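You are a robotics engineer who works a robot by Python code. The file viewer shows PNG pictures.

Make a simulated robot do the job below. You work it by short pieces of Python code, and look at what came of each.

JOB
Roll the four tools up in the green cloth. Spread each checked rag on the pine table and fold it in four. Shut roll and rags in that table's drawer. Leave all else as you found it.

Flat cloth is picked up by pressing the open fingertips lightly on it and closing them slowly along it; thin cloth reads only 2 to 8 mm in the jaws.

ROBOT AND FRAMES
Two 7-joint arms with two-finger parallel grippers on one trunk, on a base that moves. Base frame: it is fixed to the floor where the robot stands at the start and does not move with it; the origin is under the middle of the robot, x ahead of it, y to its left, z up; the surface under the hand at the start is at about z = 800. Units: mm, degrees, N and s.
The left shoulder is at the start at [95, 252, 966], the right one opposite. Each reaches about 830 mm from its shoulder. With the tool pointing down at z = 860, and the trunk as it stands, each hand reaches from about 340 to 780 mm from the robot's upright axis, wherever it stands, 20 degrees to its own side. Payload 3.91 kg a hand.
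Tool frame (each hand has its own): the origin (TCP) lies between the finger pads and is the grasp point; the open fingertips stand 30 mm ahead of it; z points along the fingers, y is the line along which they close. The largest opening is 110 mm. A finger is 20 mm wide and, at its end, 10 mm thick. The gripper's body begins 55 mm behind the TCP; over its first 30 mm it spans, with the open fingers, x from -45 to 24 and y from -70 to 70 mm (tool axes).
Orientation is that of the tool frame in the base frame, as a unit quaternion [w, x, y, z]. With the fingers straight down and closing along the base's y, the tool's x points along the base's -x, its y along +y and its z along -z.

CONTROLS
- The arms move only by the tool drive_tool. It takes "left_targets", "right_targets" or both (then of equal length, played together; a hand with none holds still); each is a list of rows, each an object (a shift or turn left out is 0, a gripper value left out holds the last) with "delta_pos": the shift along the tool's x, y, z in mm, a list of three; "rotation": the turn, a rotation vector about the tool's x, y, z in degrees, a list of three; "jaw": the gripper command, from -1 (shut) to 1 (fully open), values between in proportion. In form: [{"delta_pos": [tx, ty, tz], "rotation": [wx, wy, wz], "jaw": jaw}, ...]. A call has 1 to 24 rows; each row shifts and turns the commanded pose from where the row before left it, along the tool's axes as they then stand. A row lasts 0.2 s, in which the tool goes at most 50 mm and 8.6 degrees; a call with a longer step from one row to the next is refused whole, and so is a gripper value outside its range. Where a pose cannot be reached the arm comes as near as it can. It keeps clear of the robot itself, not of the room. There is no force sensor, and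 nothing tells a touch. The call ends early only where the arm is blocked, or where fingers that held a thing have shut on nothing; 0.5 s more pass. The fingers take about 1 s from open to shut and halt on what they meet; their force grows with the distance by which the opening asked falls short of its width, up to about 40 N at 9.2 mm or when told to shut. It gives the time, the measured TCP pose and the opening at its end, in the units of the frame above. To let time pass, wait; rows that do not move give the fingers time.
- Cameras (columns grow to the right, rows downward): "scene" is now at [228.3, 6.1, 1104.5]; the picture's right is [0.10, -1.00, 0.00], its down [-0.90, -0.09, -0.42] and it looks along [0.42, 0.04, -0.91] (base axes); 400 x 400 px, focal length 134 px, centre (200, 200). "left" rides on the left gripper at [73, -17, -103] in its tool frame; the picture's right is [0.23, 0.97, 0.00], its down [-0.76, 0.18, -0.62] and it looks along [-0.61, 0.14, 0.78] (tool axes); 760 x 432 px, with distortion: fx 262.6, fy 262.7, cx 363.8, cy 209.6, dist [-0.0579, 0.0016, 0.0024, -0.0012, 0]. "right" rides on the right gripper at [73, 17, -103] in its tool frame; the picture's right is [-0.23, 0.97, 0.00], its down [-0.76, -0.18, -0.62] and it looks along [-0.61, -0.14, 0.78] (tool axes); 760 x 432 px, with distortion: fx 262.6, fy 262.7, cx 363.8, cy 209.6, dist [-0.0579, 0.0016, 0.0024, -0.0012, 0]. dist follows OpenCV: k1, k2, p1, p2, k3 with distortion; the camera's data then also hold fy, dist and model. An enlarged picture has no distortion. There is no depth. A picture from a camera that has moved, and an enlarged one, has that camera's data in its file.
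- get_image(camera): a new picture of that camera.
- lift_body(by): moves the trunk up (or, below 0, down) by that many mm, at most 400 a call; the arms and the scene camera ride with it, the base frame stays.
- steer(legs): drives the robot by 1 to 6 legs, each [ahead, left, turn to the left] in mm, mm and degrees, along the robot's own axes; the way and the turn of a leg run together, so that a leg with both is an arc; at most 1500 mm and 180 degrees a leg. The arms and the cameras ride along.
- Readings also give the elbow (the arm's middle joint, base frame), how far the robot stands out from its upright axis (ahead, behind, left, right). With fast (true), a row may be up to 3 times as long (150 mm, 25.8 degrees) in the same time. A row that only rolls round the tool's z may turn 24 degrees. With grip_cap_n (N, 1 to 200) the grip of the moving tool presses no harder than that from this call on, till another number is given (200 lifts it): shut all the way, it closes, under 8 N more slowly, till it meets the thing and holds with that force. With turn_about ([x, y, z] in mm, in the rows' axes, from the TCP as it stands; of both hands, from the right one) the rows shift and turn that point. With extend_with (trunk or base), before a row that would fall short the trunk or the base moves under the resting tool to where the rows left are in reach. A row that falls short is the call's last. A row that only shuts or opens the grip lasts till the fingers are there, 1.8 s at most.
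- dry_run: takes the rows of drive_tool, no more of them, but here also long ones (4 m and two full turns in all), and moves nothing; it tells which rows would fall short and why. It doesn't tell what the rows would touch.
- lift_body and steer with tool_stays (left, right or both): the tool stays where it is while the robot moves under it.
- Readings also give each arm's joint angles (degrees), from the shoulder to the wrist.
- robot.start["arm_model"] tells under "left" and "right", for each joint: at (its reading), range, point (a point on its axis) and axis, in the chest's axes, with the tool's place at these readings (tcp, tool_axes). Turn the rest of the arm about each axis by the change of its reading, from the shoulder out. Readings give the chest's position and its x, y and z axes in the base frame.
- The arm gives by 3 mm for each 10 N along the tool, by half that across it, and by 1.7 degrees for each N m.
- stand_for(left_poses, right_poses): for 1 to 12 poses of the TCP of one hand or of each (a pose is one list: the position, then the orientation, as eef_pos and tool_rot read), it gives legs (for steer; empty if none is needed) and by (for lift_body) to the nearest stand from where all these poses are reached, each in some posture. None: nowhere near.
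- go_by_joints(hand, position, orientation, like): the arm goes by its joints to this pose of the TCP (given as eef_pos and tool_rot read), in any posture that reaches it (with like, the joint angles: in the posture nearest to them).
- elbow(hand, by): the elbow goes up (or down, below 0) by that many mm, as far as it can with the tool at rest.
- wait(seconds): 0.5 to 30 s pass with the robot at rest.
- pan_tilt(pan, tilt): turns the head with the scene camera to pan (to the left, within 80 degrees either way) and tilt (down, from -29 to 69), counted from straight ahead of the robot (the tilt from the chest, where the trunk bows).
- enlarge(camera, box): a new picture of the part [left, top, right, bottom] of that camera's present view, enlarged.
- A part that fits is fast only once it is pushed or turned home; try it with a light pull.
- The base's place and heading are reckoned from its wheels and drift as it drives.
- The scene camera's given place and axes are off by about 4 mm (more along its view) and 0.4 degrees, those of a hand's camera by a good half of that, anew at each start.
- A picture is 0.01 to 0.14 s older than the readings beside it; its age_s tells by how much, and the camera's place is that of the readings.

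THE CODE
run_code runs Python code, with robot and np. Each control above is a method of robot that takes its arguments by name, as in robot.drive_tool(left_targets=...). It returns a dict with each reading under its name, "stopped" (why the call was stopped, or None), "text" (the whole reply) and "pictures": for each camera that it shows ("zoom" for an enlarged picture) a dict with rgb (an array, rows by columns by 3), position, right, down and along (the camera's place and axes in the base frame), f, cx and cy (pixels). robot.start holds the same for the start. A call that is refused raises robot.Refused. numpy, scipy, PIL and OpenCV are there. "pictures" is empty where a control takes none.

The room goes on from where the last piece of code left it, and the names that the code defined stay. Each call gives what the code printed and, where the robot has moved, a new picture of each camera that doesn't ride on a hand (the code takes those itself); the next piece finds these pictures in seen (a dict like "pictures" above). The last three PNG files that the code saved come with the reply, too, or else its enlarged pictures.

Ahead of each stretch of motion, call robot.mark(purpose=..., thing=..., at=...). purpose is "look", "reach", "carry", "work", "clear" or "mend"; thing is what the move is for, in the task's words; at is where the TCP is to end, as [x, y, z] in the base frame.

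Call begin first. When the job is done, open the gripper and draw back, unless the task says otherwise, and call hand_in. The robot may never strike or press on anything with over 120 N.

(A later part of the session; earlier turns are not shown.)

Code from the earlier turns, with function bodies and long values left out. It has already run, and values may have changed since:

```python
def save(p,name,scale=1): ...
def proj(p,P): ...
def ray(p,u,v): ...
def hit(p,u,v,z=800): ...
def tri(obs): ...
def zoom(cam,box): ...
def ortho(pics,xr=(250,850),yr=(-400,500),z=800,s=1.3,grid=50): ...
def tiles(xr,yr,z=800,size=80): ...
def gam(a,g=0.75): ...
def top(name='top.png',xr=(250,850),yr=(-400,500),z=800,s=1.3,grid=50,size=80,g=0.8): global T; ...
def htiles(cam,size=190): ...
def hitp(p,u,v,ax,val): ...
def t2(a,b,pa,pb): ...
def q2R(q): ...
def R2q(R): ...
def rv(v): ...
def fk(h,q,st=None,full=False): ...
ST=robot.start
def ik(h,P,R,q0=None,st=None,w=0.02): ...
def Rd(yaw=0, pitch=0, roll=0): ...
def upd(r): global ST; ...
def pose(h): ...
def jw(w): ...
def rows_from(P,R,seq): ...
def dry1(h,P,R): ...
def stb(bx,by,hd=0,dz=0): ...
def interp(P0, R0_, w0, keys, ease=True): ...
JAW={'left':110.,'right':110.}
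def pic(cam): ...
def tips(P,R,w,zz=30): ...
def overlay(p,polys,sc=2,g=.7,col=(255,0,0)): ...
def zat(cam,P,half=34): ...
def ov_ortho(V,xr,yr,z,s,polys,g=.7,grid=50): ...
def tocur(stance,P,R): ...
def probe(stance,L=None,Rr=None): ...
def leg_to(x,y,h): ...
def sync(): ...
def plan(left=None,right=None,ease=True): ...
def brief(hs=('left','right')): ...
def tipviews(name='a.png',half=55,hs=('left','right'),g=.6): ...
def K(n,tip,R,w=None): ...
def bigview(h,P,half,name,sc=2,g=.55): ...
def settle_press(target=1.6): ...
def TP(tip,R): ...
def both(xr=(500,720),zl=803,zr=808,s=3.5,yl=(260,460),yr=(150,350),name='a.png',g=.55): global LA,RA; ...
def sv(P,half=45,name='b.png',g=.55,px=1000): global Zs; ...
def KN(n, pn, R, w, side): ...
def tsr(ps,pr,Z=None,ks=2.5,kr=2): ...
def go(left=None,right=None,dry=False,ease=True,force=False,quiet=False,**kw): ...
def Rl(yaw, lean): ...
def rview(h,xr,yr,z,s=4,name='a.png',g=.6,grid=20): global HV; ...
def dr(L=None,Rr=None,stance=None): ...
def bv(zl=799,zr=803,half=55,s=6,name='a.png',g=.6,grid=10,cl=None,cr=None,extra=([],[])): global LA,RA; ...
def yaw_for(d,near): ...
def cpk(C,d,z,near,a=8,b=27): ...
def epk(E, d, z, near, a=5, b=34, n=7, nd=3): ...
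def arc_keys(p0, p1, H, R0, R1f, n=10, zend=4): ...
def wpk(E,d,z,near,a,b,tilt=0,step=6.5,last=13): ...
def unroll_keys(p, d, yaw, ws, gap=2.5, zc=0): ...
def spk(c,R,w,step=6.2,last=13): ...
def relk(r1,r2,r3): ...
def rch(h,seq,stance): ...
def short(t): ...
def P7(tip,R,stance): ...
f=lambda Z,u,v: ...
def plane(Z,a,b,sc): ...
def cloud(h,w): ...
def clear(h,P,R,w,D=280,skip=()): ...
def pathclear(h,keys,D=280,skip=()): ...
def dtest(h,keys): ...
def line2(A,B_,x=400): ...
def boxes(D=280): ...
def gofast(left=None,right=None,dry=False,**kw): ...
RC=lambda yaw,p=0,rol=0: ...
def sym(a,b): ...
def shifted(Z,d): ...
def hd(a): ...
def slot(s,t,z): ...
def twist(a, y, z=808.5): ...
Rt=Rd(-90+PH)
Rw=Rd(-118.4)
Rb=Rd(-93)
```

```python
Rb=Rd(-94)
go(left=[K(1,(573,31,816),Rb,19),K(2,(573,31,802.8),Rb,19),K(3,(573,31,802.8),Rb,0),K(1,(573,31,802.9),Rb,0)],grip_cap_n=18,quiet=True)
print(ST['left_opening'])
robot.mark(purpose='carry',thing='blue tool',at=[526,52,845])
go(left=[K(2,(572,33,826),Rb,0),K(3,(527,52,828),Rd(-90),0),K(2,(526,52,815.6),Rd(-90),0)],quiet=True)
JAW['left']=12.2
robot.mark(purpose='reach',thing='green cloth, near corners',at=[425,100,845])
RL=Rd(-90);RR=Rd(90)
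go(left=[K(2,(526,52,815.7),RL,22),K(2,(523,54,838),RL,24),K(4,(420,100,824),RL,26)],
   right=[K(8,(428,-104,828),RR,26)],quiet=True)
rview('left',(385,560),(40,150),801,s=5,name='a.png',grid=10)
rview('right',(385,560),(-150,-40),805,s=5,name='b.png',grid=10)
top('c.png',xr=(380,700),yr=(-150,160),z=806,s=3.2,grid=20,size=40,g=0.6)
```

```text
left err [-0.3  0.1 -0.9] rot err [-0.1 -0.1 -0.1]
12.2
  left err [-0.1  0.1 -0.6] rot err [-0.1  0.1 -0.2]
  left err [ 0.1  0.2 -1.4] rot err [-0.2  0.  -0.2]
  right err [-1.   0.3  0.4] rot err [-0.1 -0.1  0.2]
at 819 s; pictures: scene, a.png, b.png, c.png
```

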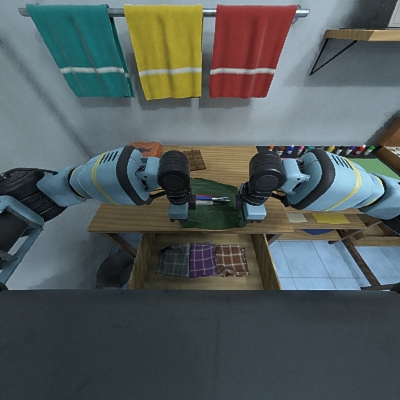

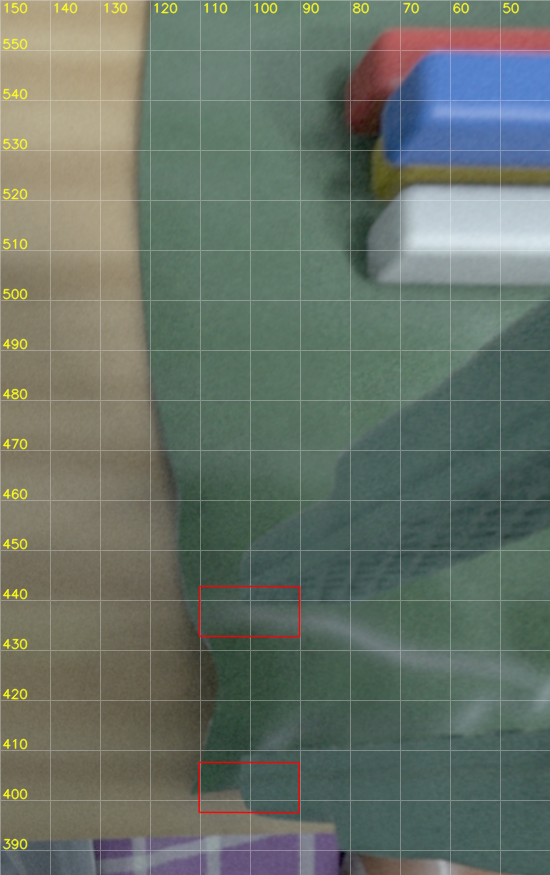

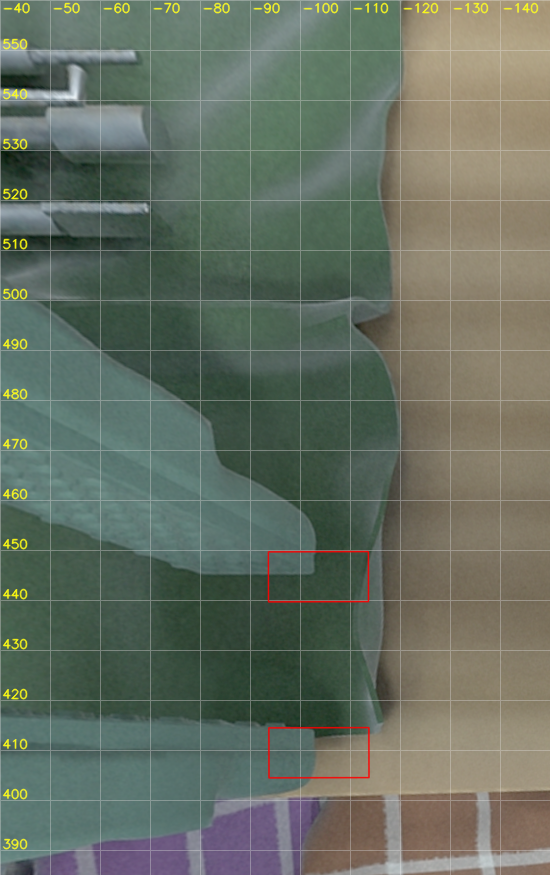

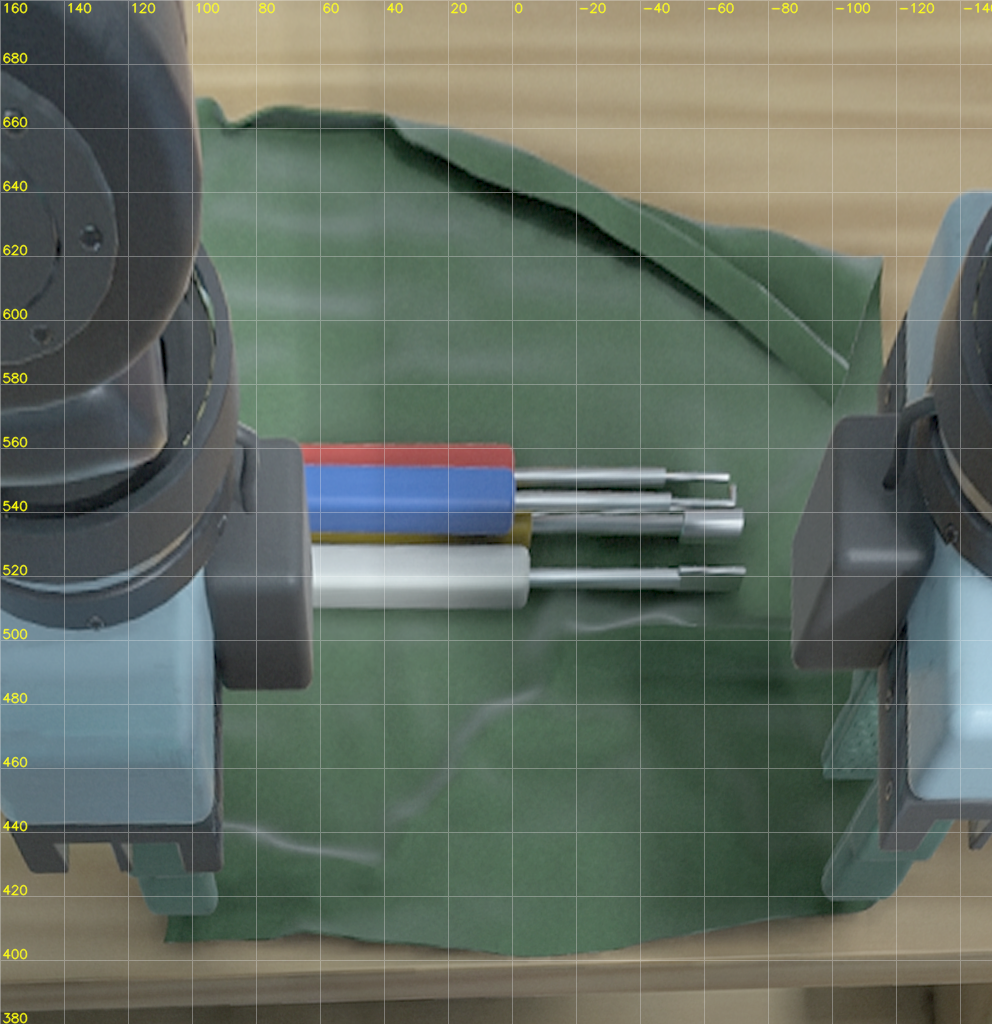

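```python
go(left=[KN(3,(418,99,797.0),RL,20,(-1,0,0))],right=[KN(3,(429.5,-100,801.2),RR,21,(-1,0,0))],quiet=True)
go(left=[KN(5,(418,99,797.0),RL,0,(-1,0,0)),KN(1,(418,99,798),RL,0,(-1,0,0)),KN(1,(418.5,99,803),RL,0,(-1,0,0))],
   right=[KN(5,(429.5,-100,801.2),RR,0,(-1,0,0)),KN(1,(429.5,-100,802),RR,0,(-1,0,0)),KN(1,(430,-100,807),RR,0,(-1,0,0))],ease=False,grip_cap_n=15)
tipviews('a.png',50)
```

```text
left err [ 0.4 -0.1  1.6] rot err [-0.2 -0.2 -0.2]
  right err [-0.1  0.3  2. ] rot err [-0.1 -0.2  0.1]
  left err [ 0.1 -0.3 -1.3] rot err [ 0.  -0.3 -0.2]
  right err [0.  0.8 0.7] rot err [ 0.1 -0.2  0.2]
  left [417.1  98.7 831.7] z-ax [0.01, -0.0, -1.0] y-ax [1.0, -0.0, 0.01] open 2.0 q [108, 24, -85, 110, 78, -93, -6] elb [353, 401, 1010]
  right [428.5 -99.2 837.7] z-ax [0.0, 0.0, -1.0] y-ax [-1.0, -0.0, -0.0] open 1.7 q [107, 39, -83, 117, 79, -93, -11] elb [343, -396, 1017]
  t 822.0 base [-16.6, 30.7, 1.8] chest [40.0, 31.1, 1091.2]
at 822 s; pictures: scene, a.png
```

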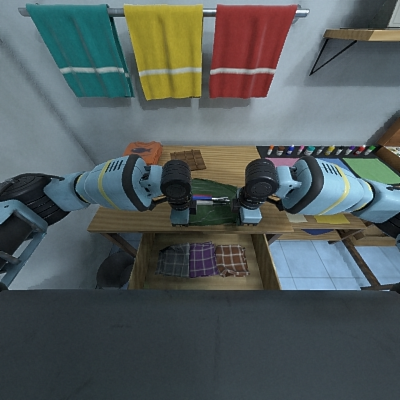

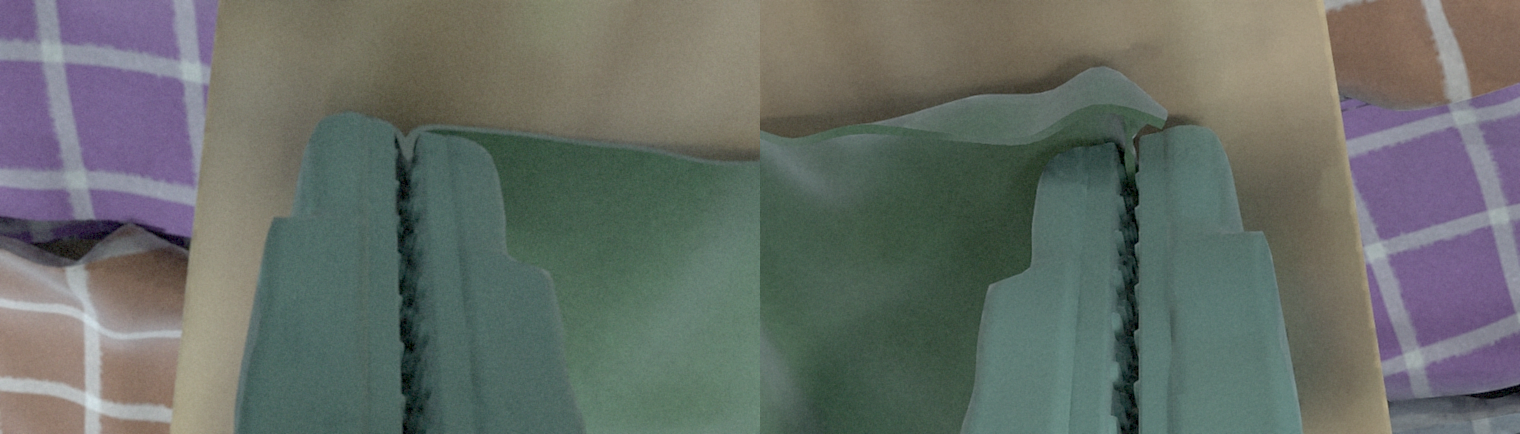

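```python
aL=[(-106,16),(-95,43),(-66,72),(-24,83),(6,78),(29,62),(43,42),(46,24),(43,11),(37,3)]
aR=[(-99,15),(-90,40),(-63,67),(-24,78),(4,73),(19,58),(23,40),(23,22),(23,8),(33,3)]
L=[];Rr=[]
for i,((a,b),(c,d)) in enumerate(zip(aL,aR)):
    s=min(1,(i+1)/4); n=2 if i==9 else 1
    L.append(K(n,(529+a,99+3*s,799+b),RL,0)); Rr.append(K(n,(532.5+c,-100-1*s,803.6+d),RR,0))
robot.mark(purpose='work',thing='green cloth, flap over the tools',at=[566,102,832])
go(left=L,right=Rr,ease=False,quiet=True)
rview('left',(470,690),(30,150),803,s=4.5,name='a.png',grid=10)
rview('right',(470,690),(-150,-20),807,s=4.5,name='b.png',grid=10)
top('c.png',xr=(440,700),yr=(-150,160),z=810,s=3.2,grid=20,size=40,g=0.6)
```

```text
left err [-0.3  0.1 -0.2] rot err [-0.1 -0.1 -0.2]
  right err [-1.   1.1  0.9] rot err [ 0.1 -0.2  0.2]
at 825 s; pictures: scene, a.png, b.png, c.png
```

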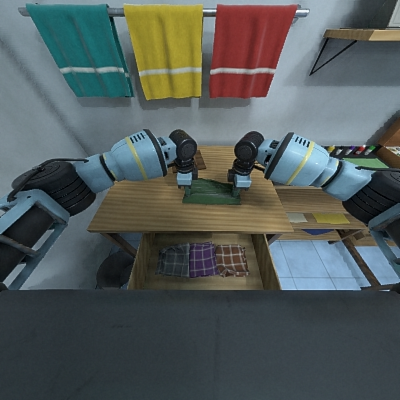

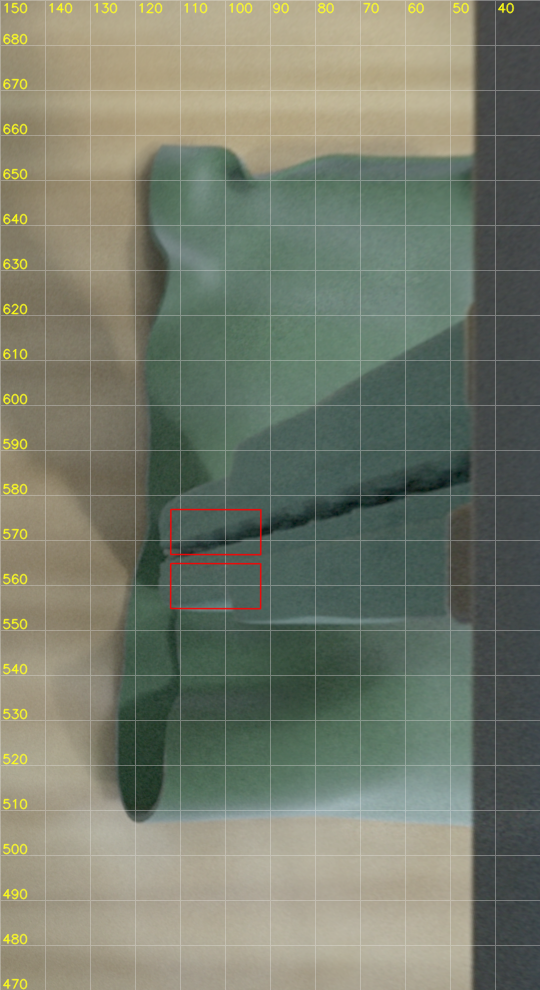

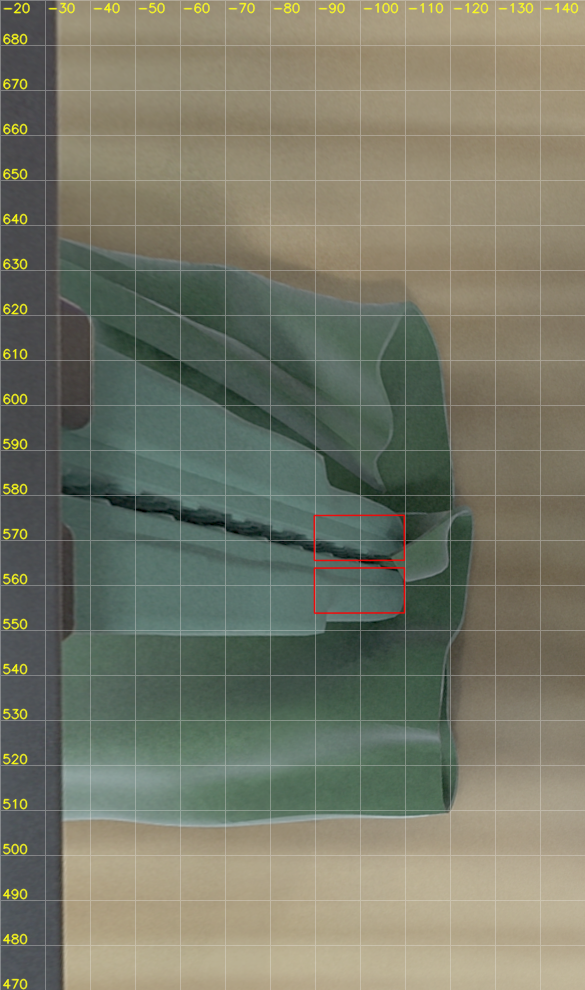

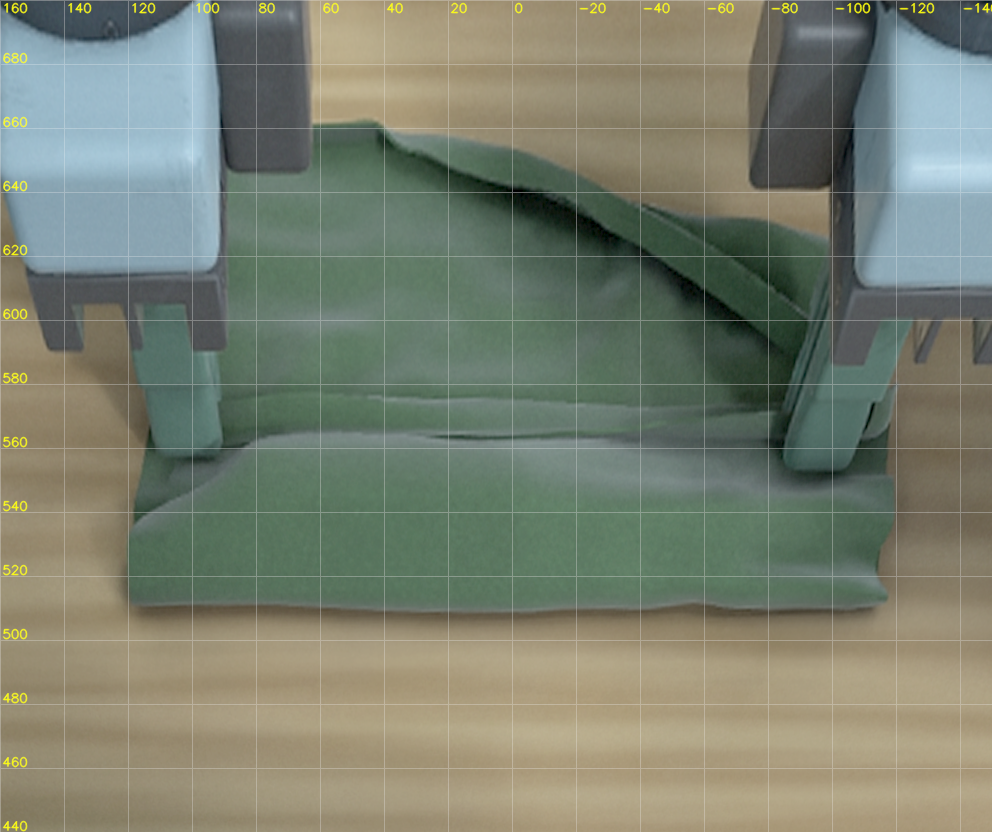

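```python
JAW['left']=2.0;JAW['right']=1.7
robot.mark(purpose='work',thing='green cloth, open the far right corner',at=[617,-100,834])
ks=unroll_keys((564.5,-100,803.6),(1,0),90,[8,19,31,43,55,67,79,91,101,108],gap=1.6)
go(left=[KN(2,(565,102,802.5),RL,16,(1,0,0)),K(2,(578,102,828),RL,22),K(4,(652,101,826),RL,28),K(2,(652,101,825),RL,28)],right=ks,ease=False,quiet=True)
rview('left',(580,700),(50,150),803,s=7,name='a.png',grid=10)
rview('right',(500,720),(-150,-20),807,s=4.5,name='b.png',grid=10)
sv((620,0,808),45,'c.png')
brief()
```

```text
left err [ 0.1  0.2 -0.4] rot err [-0.1  0.1 -0.1]
  right err [-1.1  0.7  1.3] rot err [-0.3 -0.  -0. ]
  left [652.1 101.2 854.6] z-ax [-0.0, -0.0, -1.0] y-ax [1.0, -0.0, -0.0] open 28.2 q [115, -3, -82, 32, 80, -90, -57] elb [380, 246, 1051]
  right [617.  -99.3 835.8] z-ax [0.01, -0.01, -1.0] y-ax [-1.0, -0.0, -0.01] open 108.1 q [111, 22, -83, 68, 80, -90, -42] elb [385, -305, 1030]
  t 827.0 base [-16.7, 30.7, 1.8] chest [39.8, 31.1, 1090.7]
at 827 s; pictures: scene, a.png, b.png, c.png
```

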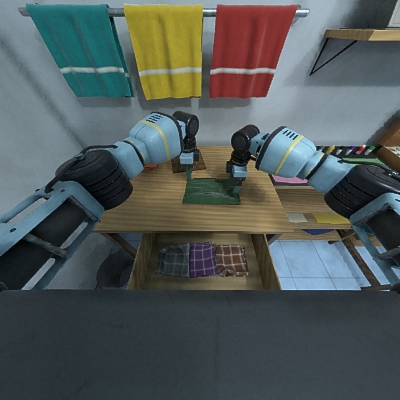

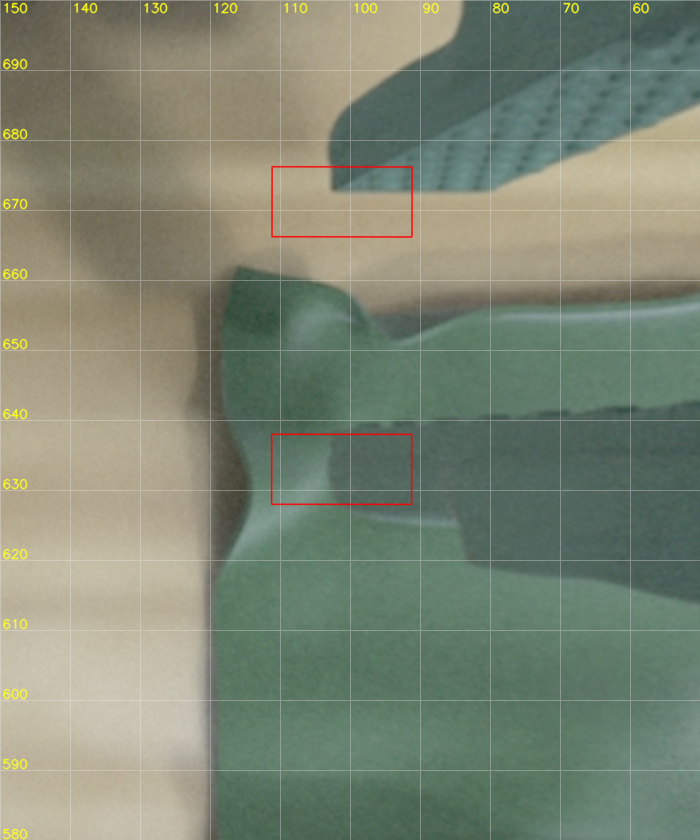

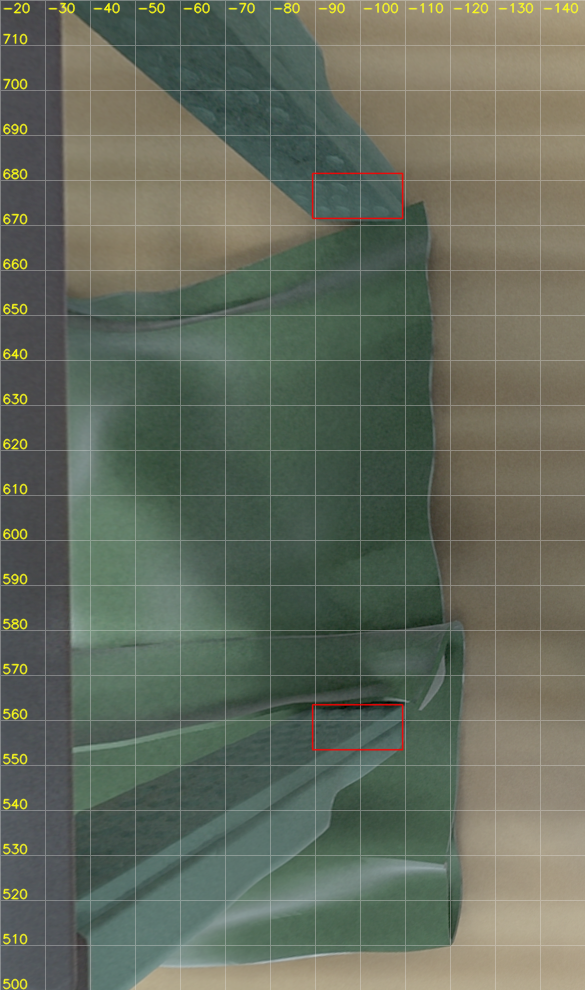

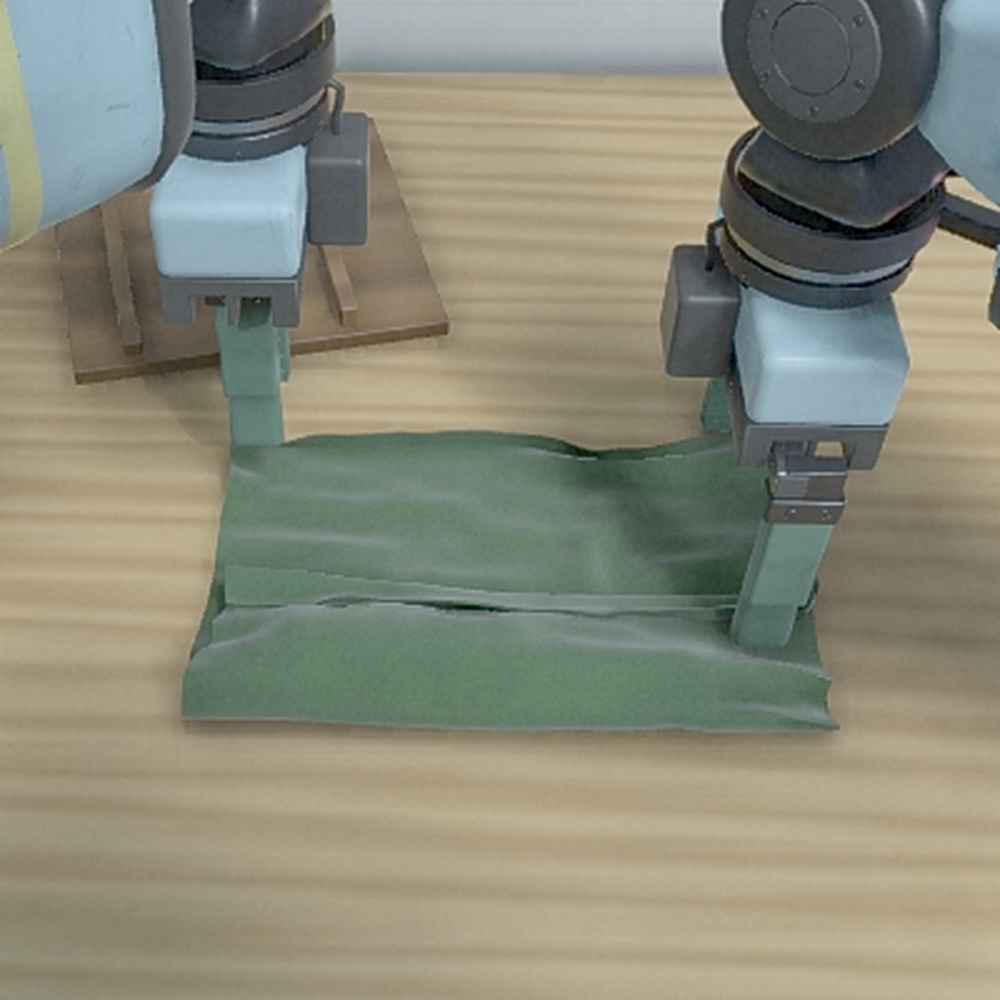

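```python
robot.mark(purpose='reach',thing='green cloth, far corners',at=[650,105,828])
go(left=[K(4,(653,104,822),RL,25),KN(4,(641,105,797.0),RL,24,(1,0,0))],
   right=[KN(1,(673,-100,813),RR,104,(-1,0,0)),KN(5,(677,-101,815),RR,22,(-1,0,0)),KN(2,(654.5,-101,801.2),RR,22,(1,0,0))],quiet=True)
tipviews('b.png',50)
go(left=[KN(5,(641,105,797.0),RL,0,(1,0,0)),KN(1,(641,105,798),RL,0,(1,0,0)),KN(1,(640.5,105,803),RL,0,(1,0,0))],
   right=[KN(5,(654.5,-101,801.2),RR,0,(1,0,0)),KN(1,(654.5,-101,802),RR,0,(1,0,0)),KN(1,(654,-101,807),RR,0,(1,0,0))],ease=False,grip_cap_n=15)
tipviews('a.png',50)
sv((600,0,808),45,'c.png')
```

```text
left err [-0.2  0.   2.5] rot err [-0.1  0.1 -0.1]
  right err [-0.8  0.9  3.3] rot err [-0.2  0.3  0.2]
  left err [-0.1 -0.4 -0.7] rot err [ 0.1 -0.1  0. ]
  right err [-0.1  1.1  1. ] rot err [-0.3  0.2 -0.1]
  left [641.9 104.6 832.3] z-ax [0.0, 0.0, -1.0] y-ax [1.0, -0.0, 0.0] open 2.0 q [113, 0, -82, 40, 78, -89, -53] elb [380, 267, 1035]
  right [655.4 -99.9 838. ] z-ax [-0.0, -0.01, -1.0] y-ax [-1.0, 0.0, 0.0] open 3.1 q [113, 14, -83, 50, 81, -89, -52] elb [395, -263, 1039]
  t 835.2 base [-16.7, 30.7, 1.8] chest [40.5, 31.1, 1090.0]
at 835 s; pictures: scene, b.png, a.png, c.png
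```

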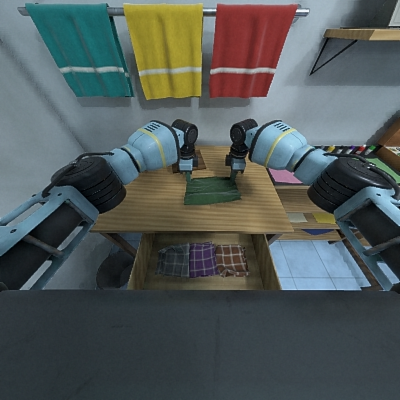

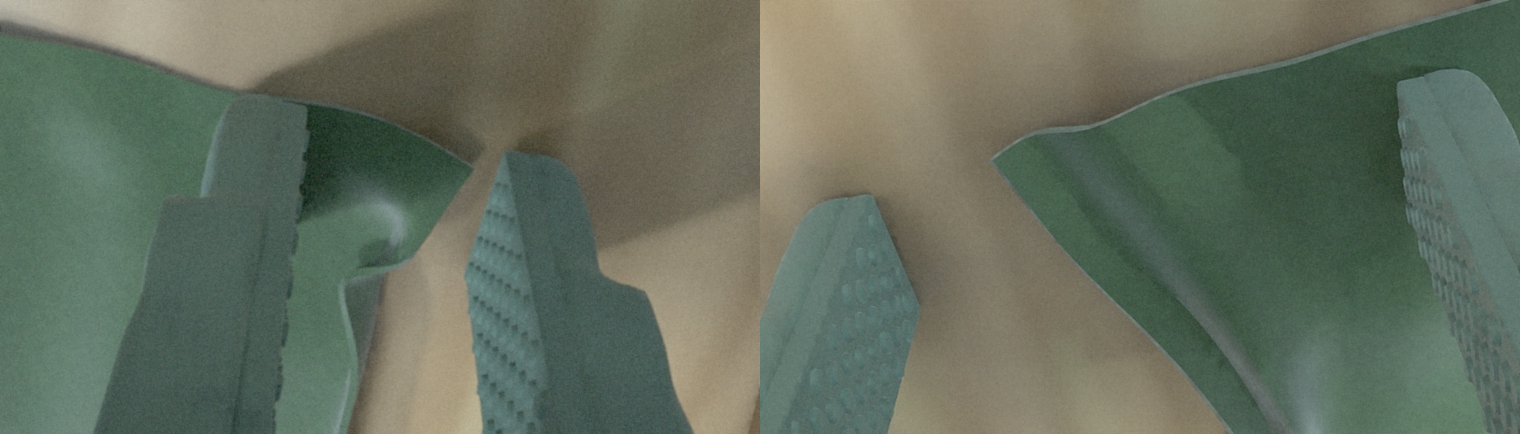

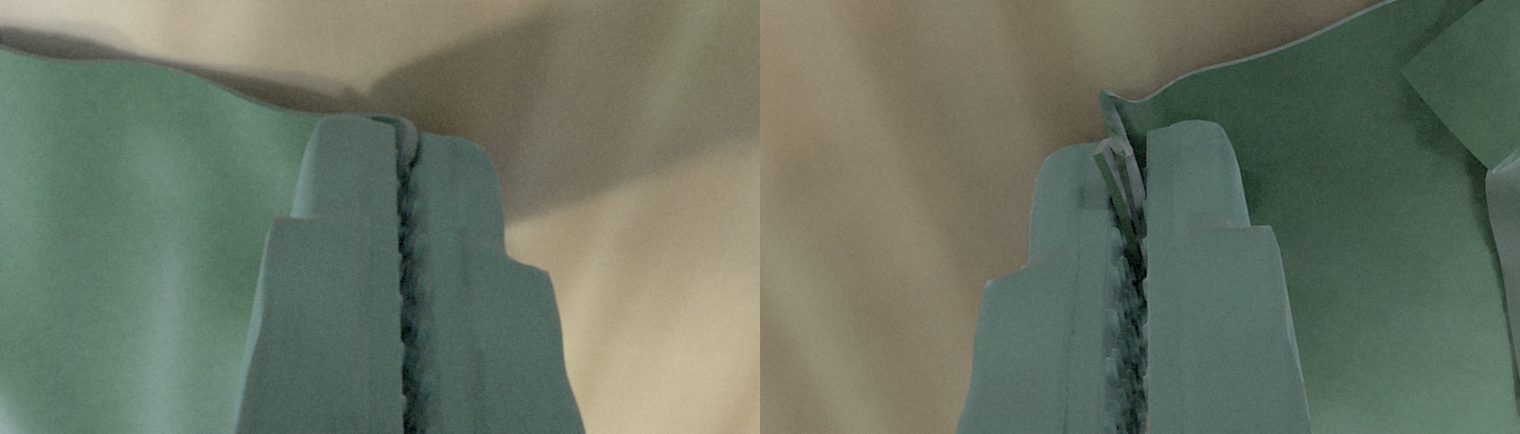

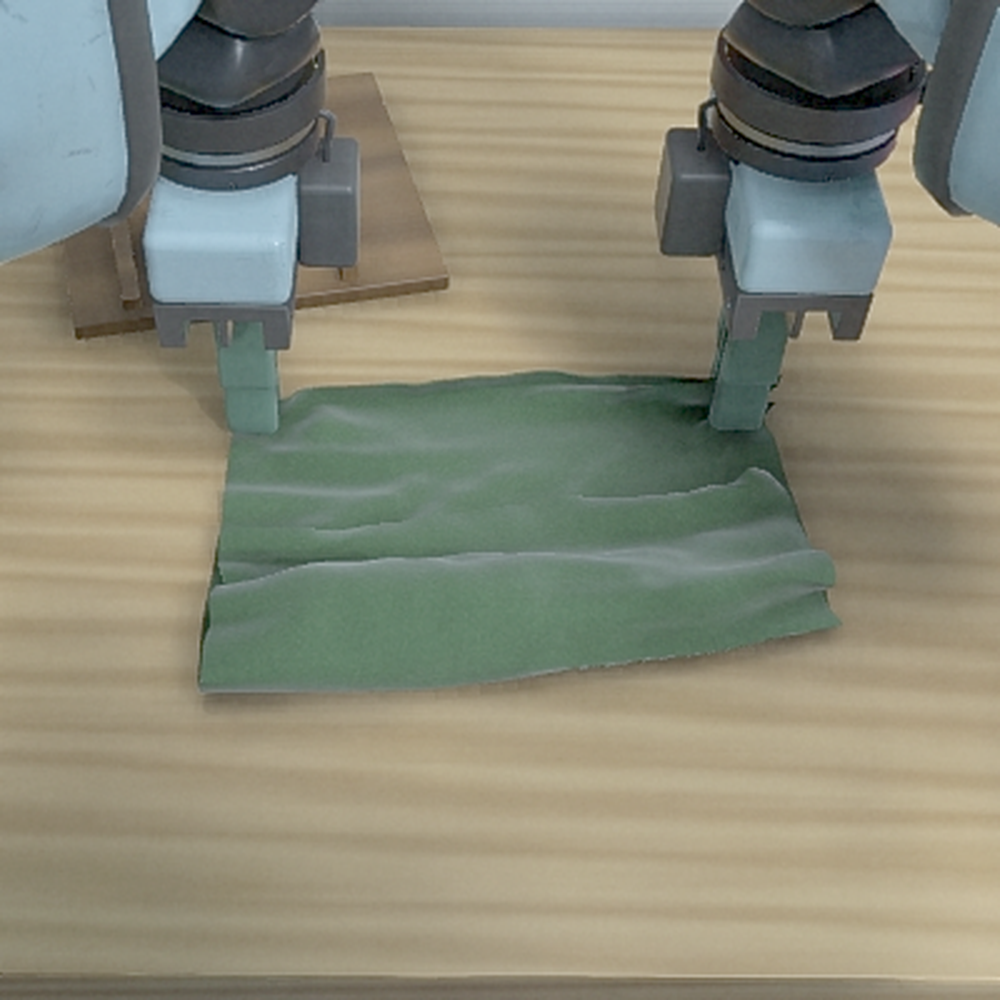

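```python
rview('left',(470,690),(30,150),803,s=4.5,name='a.png',grid=10)
rview('right',(470,690),(-150,-20),807,s=4.5,name='b.png',grid=10)
top('c.png',xr=(470,700),yr=(-140,150),z=810,s=3.6,grid=20,size=40,g=0.6)
```

```text
at 835 s; pictures: a.png, b.png, c.png
```

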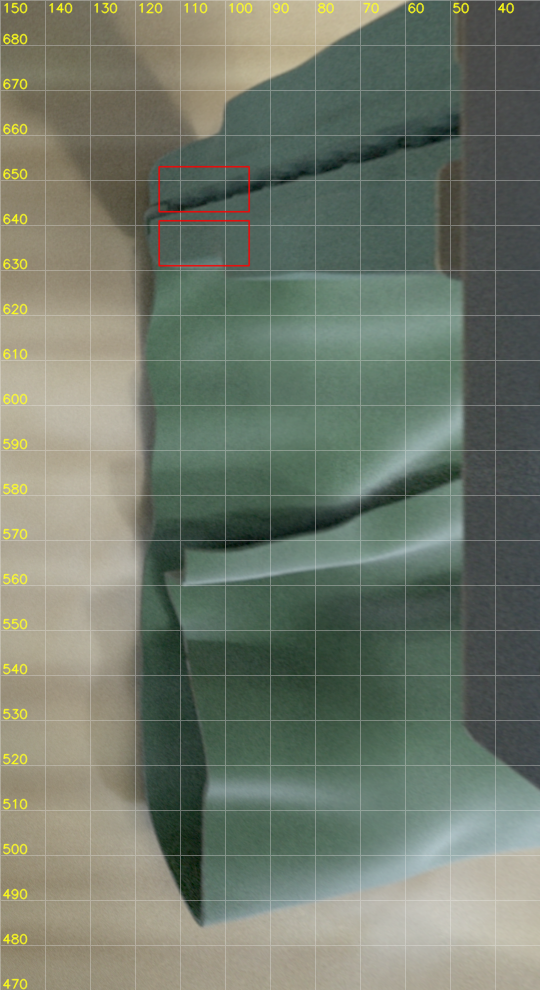

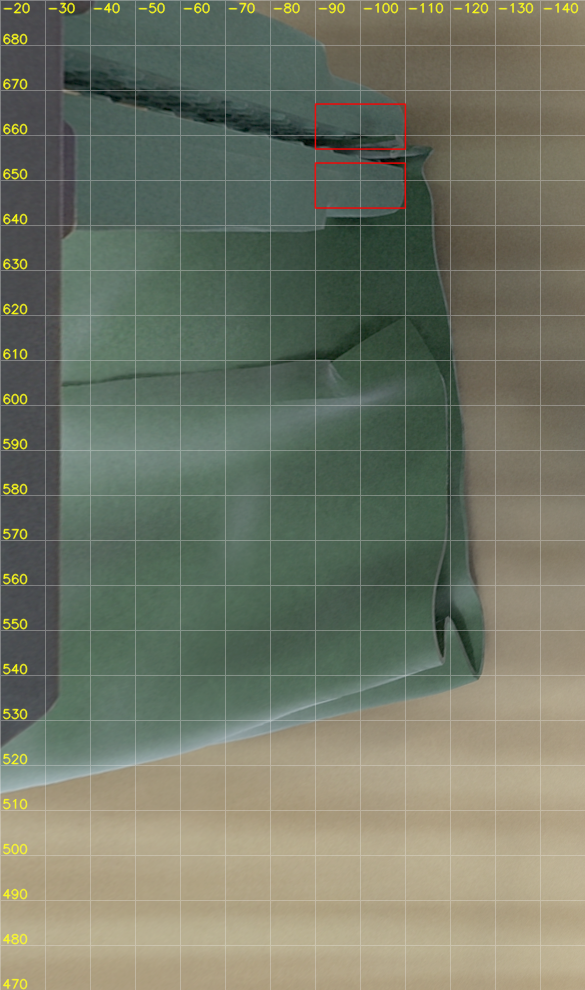

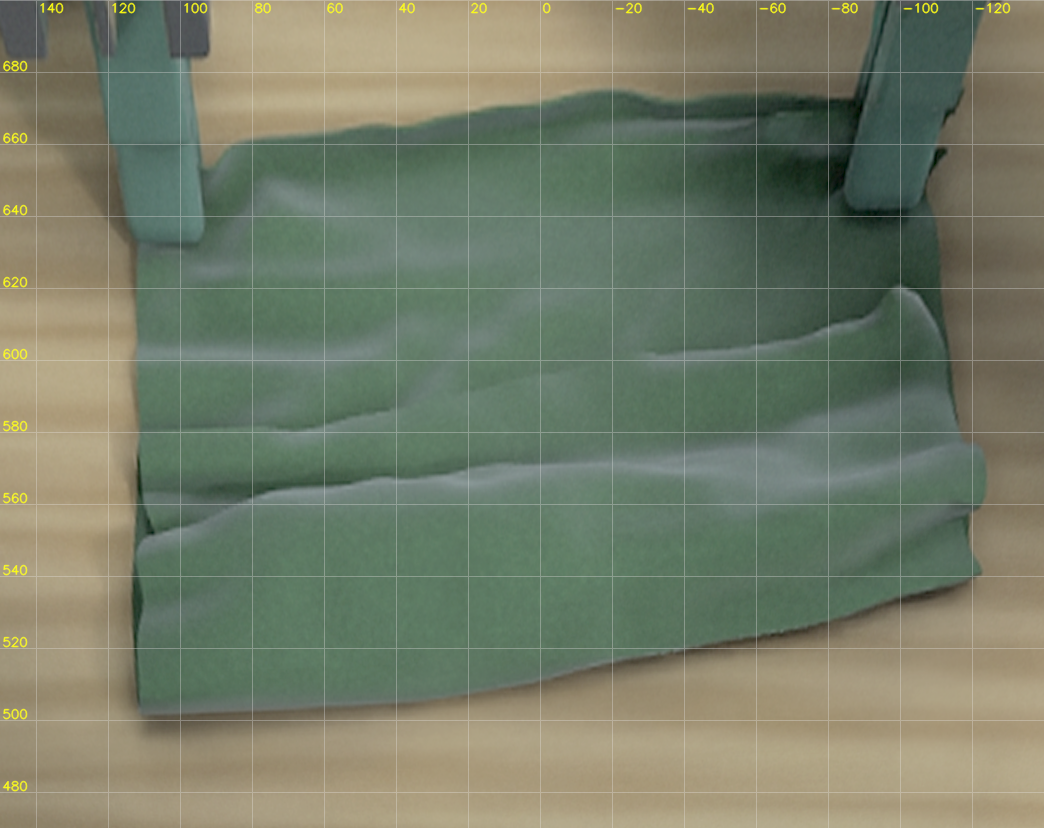

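```python
aL=[(110,17),(99,45),(67,76),(23,88),(-3,83),(-30,66),(-42,48),(-45,29),(-42,14),(-35,3)]
aR=[(651,15),(639,42),(610,70),(567,82),(540,76),(513,59),(500,42),(495,24),(495,12),(498,3)]
L=[];Rr=[]
for i,((a,b),(c,d)) in enumerate(zip(aL,aR)):
    s=min(1,(i+1)/6); n=2 if i==9 else 1
    L.append(K(n,(529+a,105,799+b),RL,0)); Rr.append(K(n,(c,-101-3*s,803.6+d),RR,0))
robot.mark(purpose='work',thing='green cloth, wind the long flap round the tools',at=[494,105,832])
go(left=L,right=Rr,ease=False,quiet=True)
rview('left',(450,610),(30,150),805,s=5.5,name='a.png',grid=10)
rview('right',(450,610),(-150,-20),809,s=5.5,name='b.png',grid=10)
sv((530,0,812),42,'c.png')
```

```text
left err [-0.2  0.  -1.2] rot err [ 0.1  0.1 -0.2]
  right err [-0.4  1.1  0.6] rot err [-0.2  0.1 -0.1]
at 838 s; pictures: scene, a.png, b.png, c.png
```

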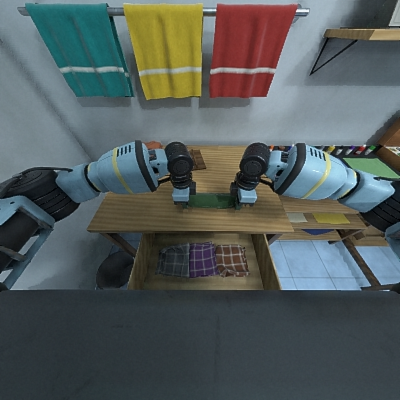

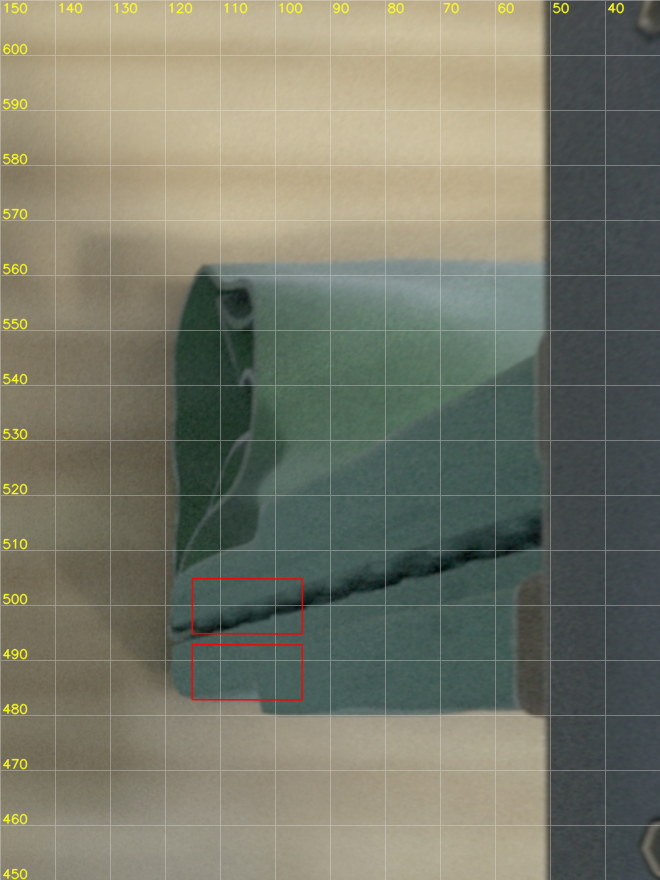

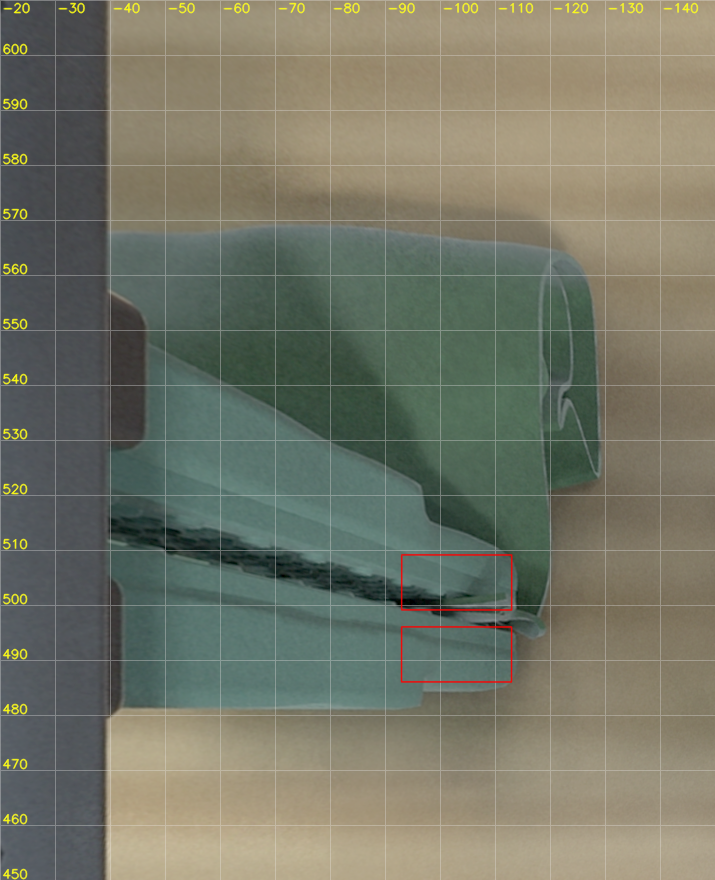

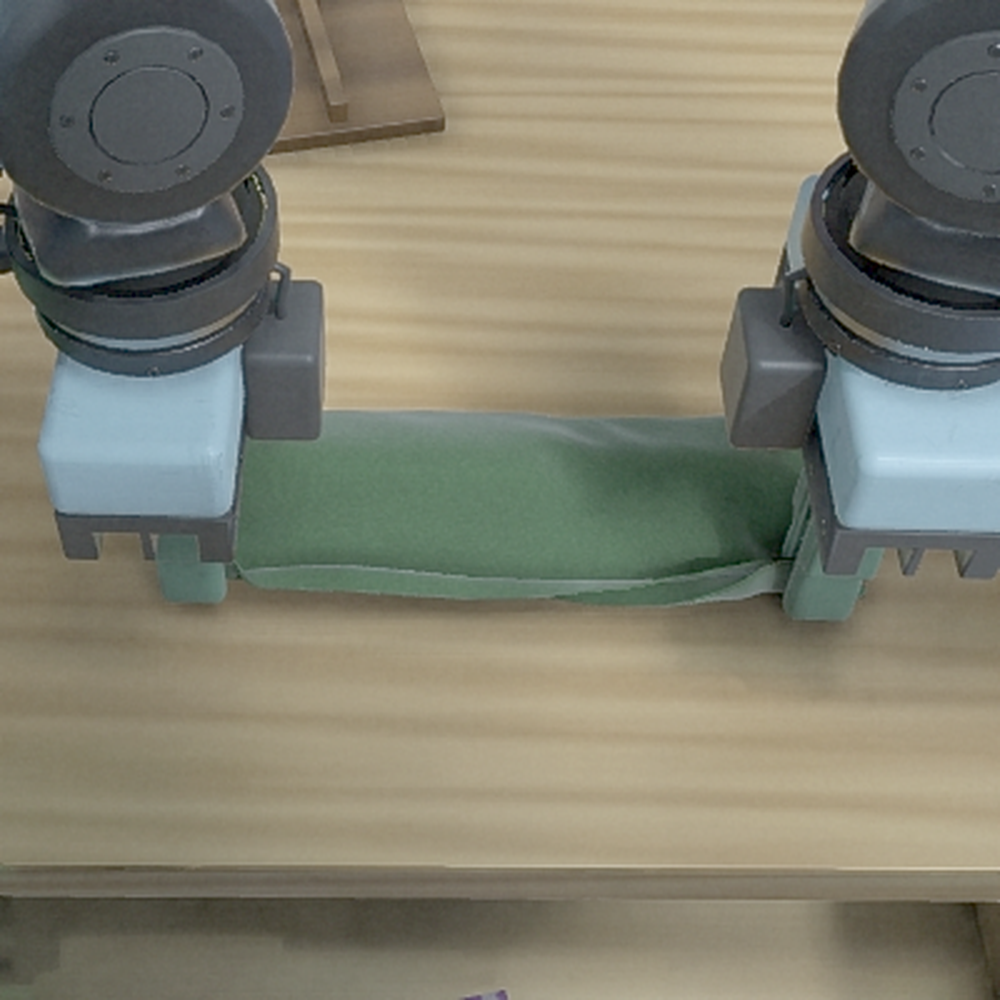

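```python
JAW['left']=2.0;JAW['right']=3.1
robot.mark(purpose='reach',thing='tool roll, its two empty ends',at=[532,105,830])
go(left=[KN(2,(495,105,802),RL,18,(-1,0,0)),KN(2,(474,105,803),RL,20,(-1,0,0)),K(2,(475,106,836),RL,40),K(3,(532,107,840),RL,72)],
   right=[KN(2,(499.5,-104,806.5),RR,18,(-1,0,0)),KN(2,(478,-104,807),RR,20,(-1,0,0)),K(2,(480,-106,838),RR,36),K(3,(542,-110,840),RR,62)],quiet=True)
rview('left',(450,610),(30,150),805,s=5.5,name='a.png',grid=10)
rview('right',(450,610),(-150,-20),809,s=5.5,name='b.png',grid=10)
sv((530,0,812),42,'c.png')
```

```text
left err [-0.2  0.  -0.8] rot err [ 0.  -0.2  0. ]
  right err [-0.5  0.6  0.3] rot err [-0.2 -0.1 -0.2]
at 840 s; pictures: scene, a.png, b.png, c.png
```

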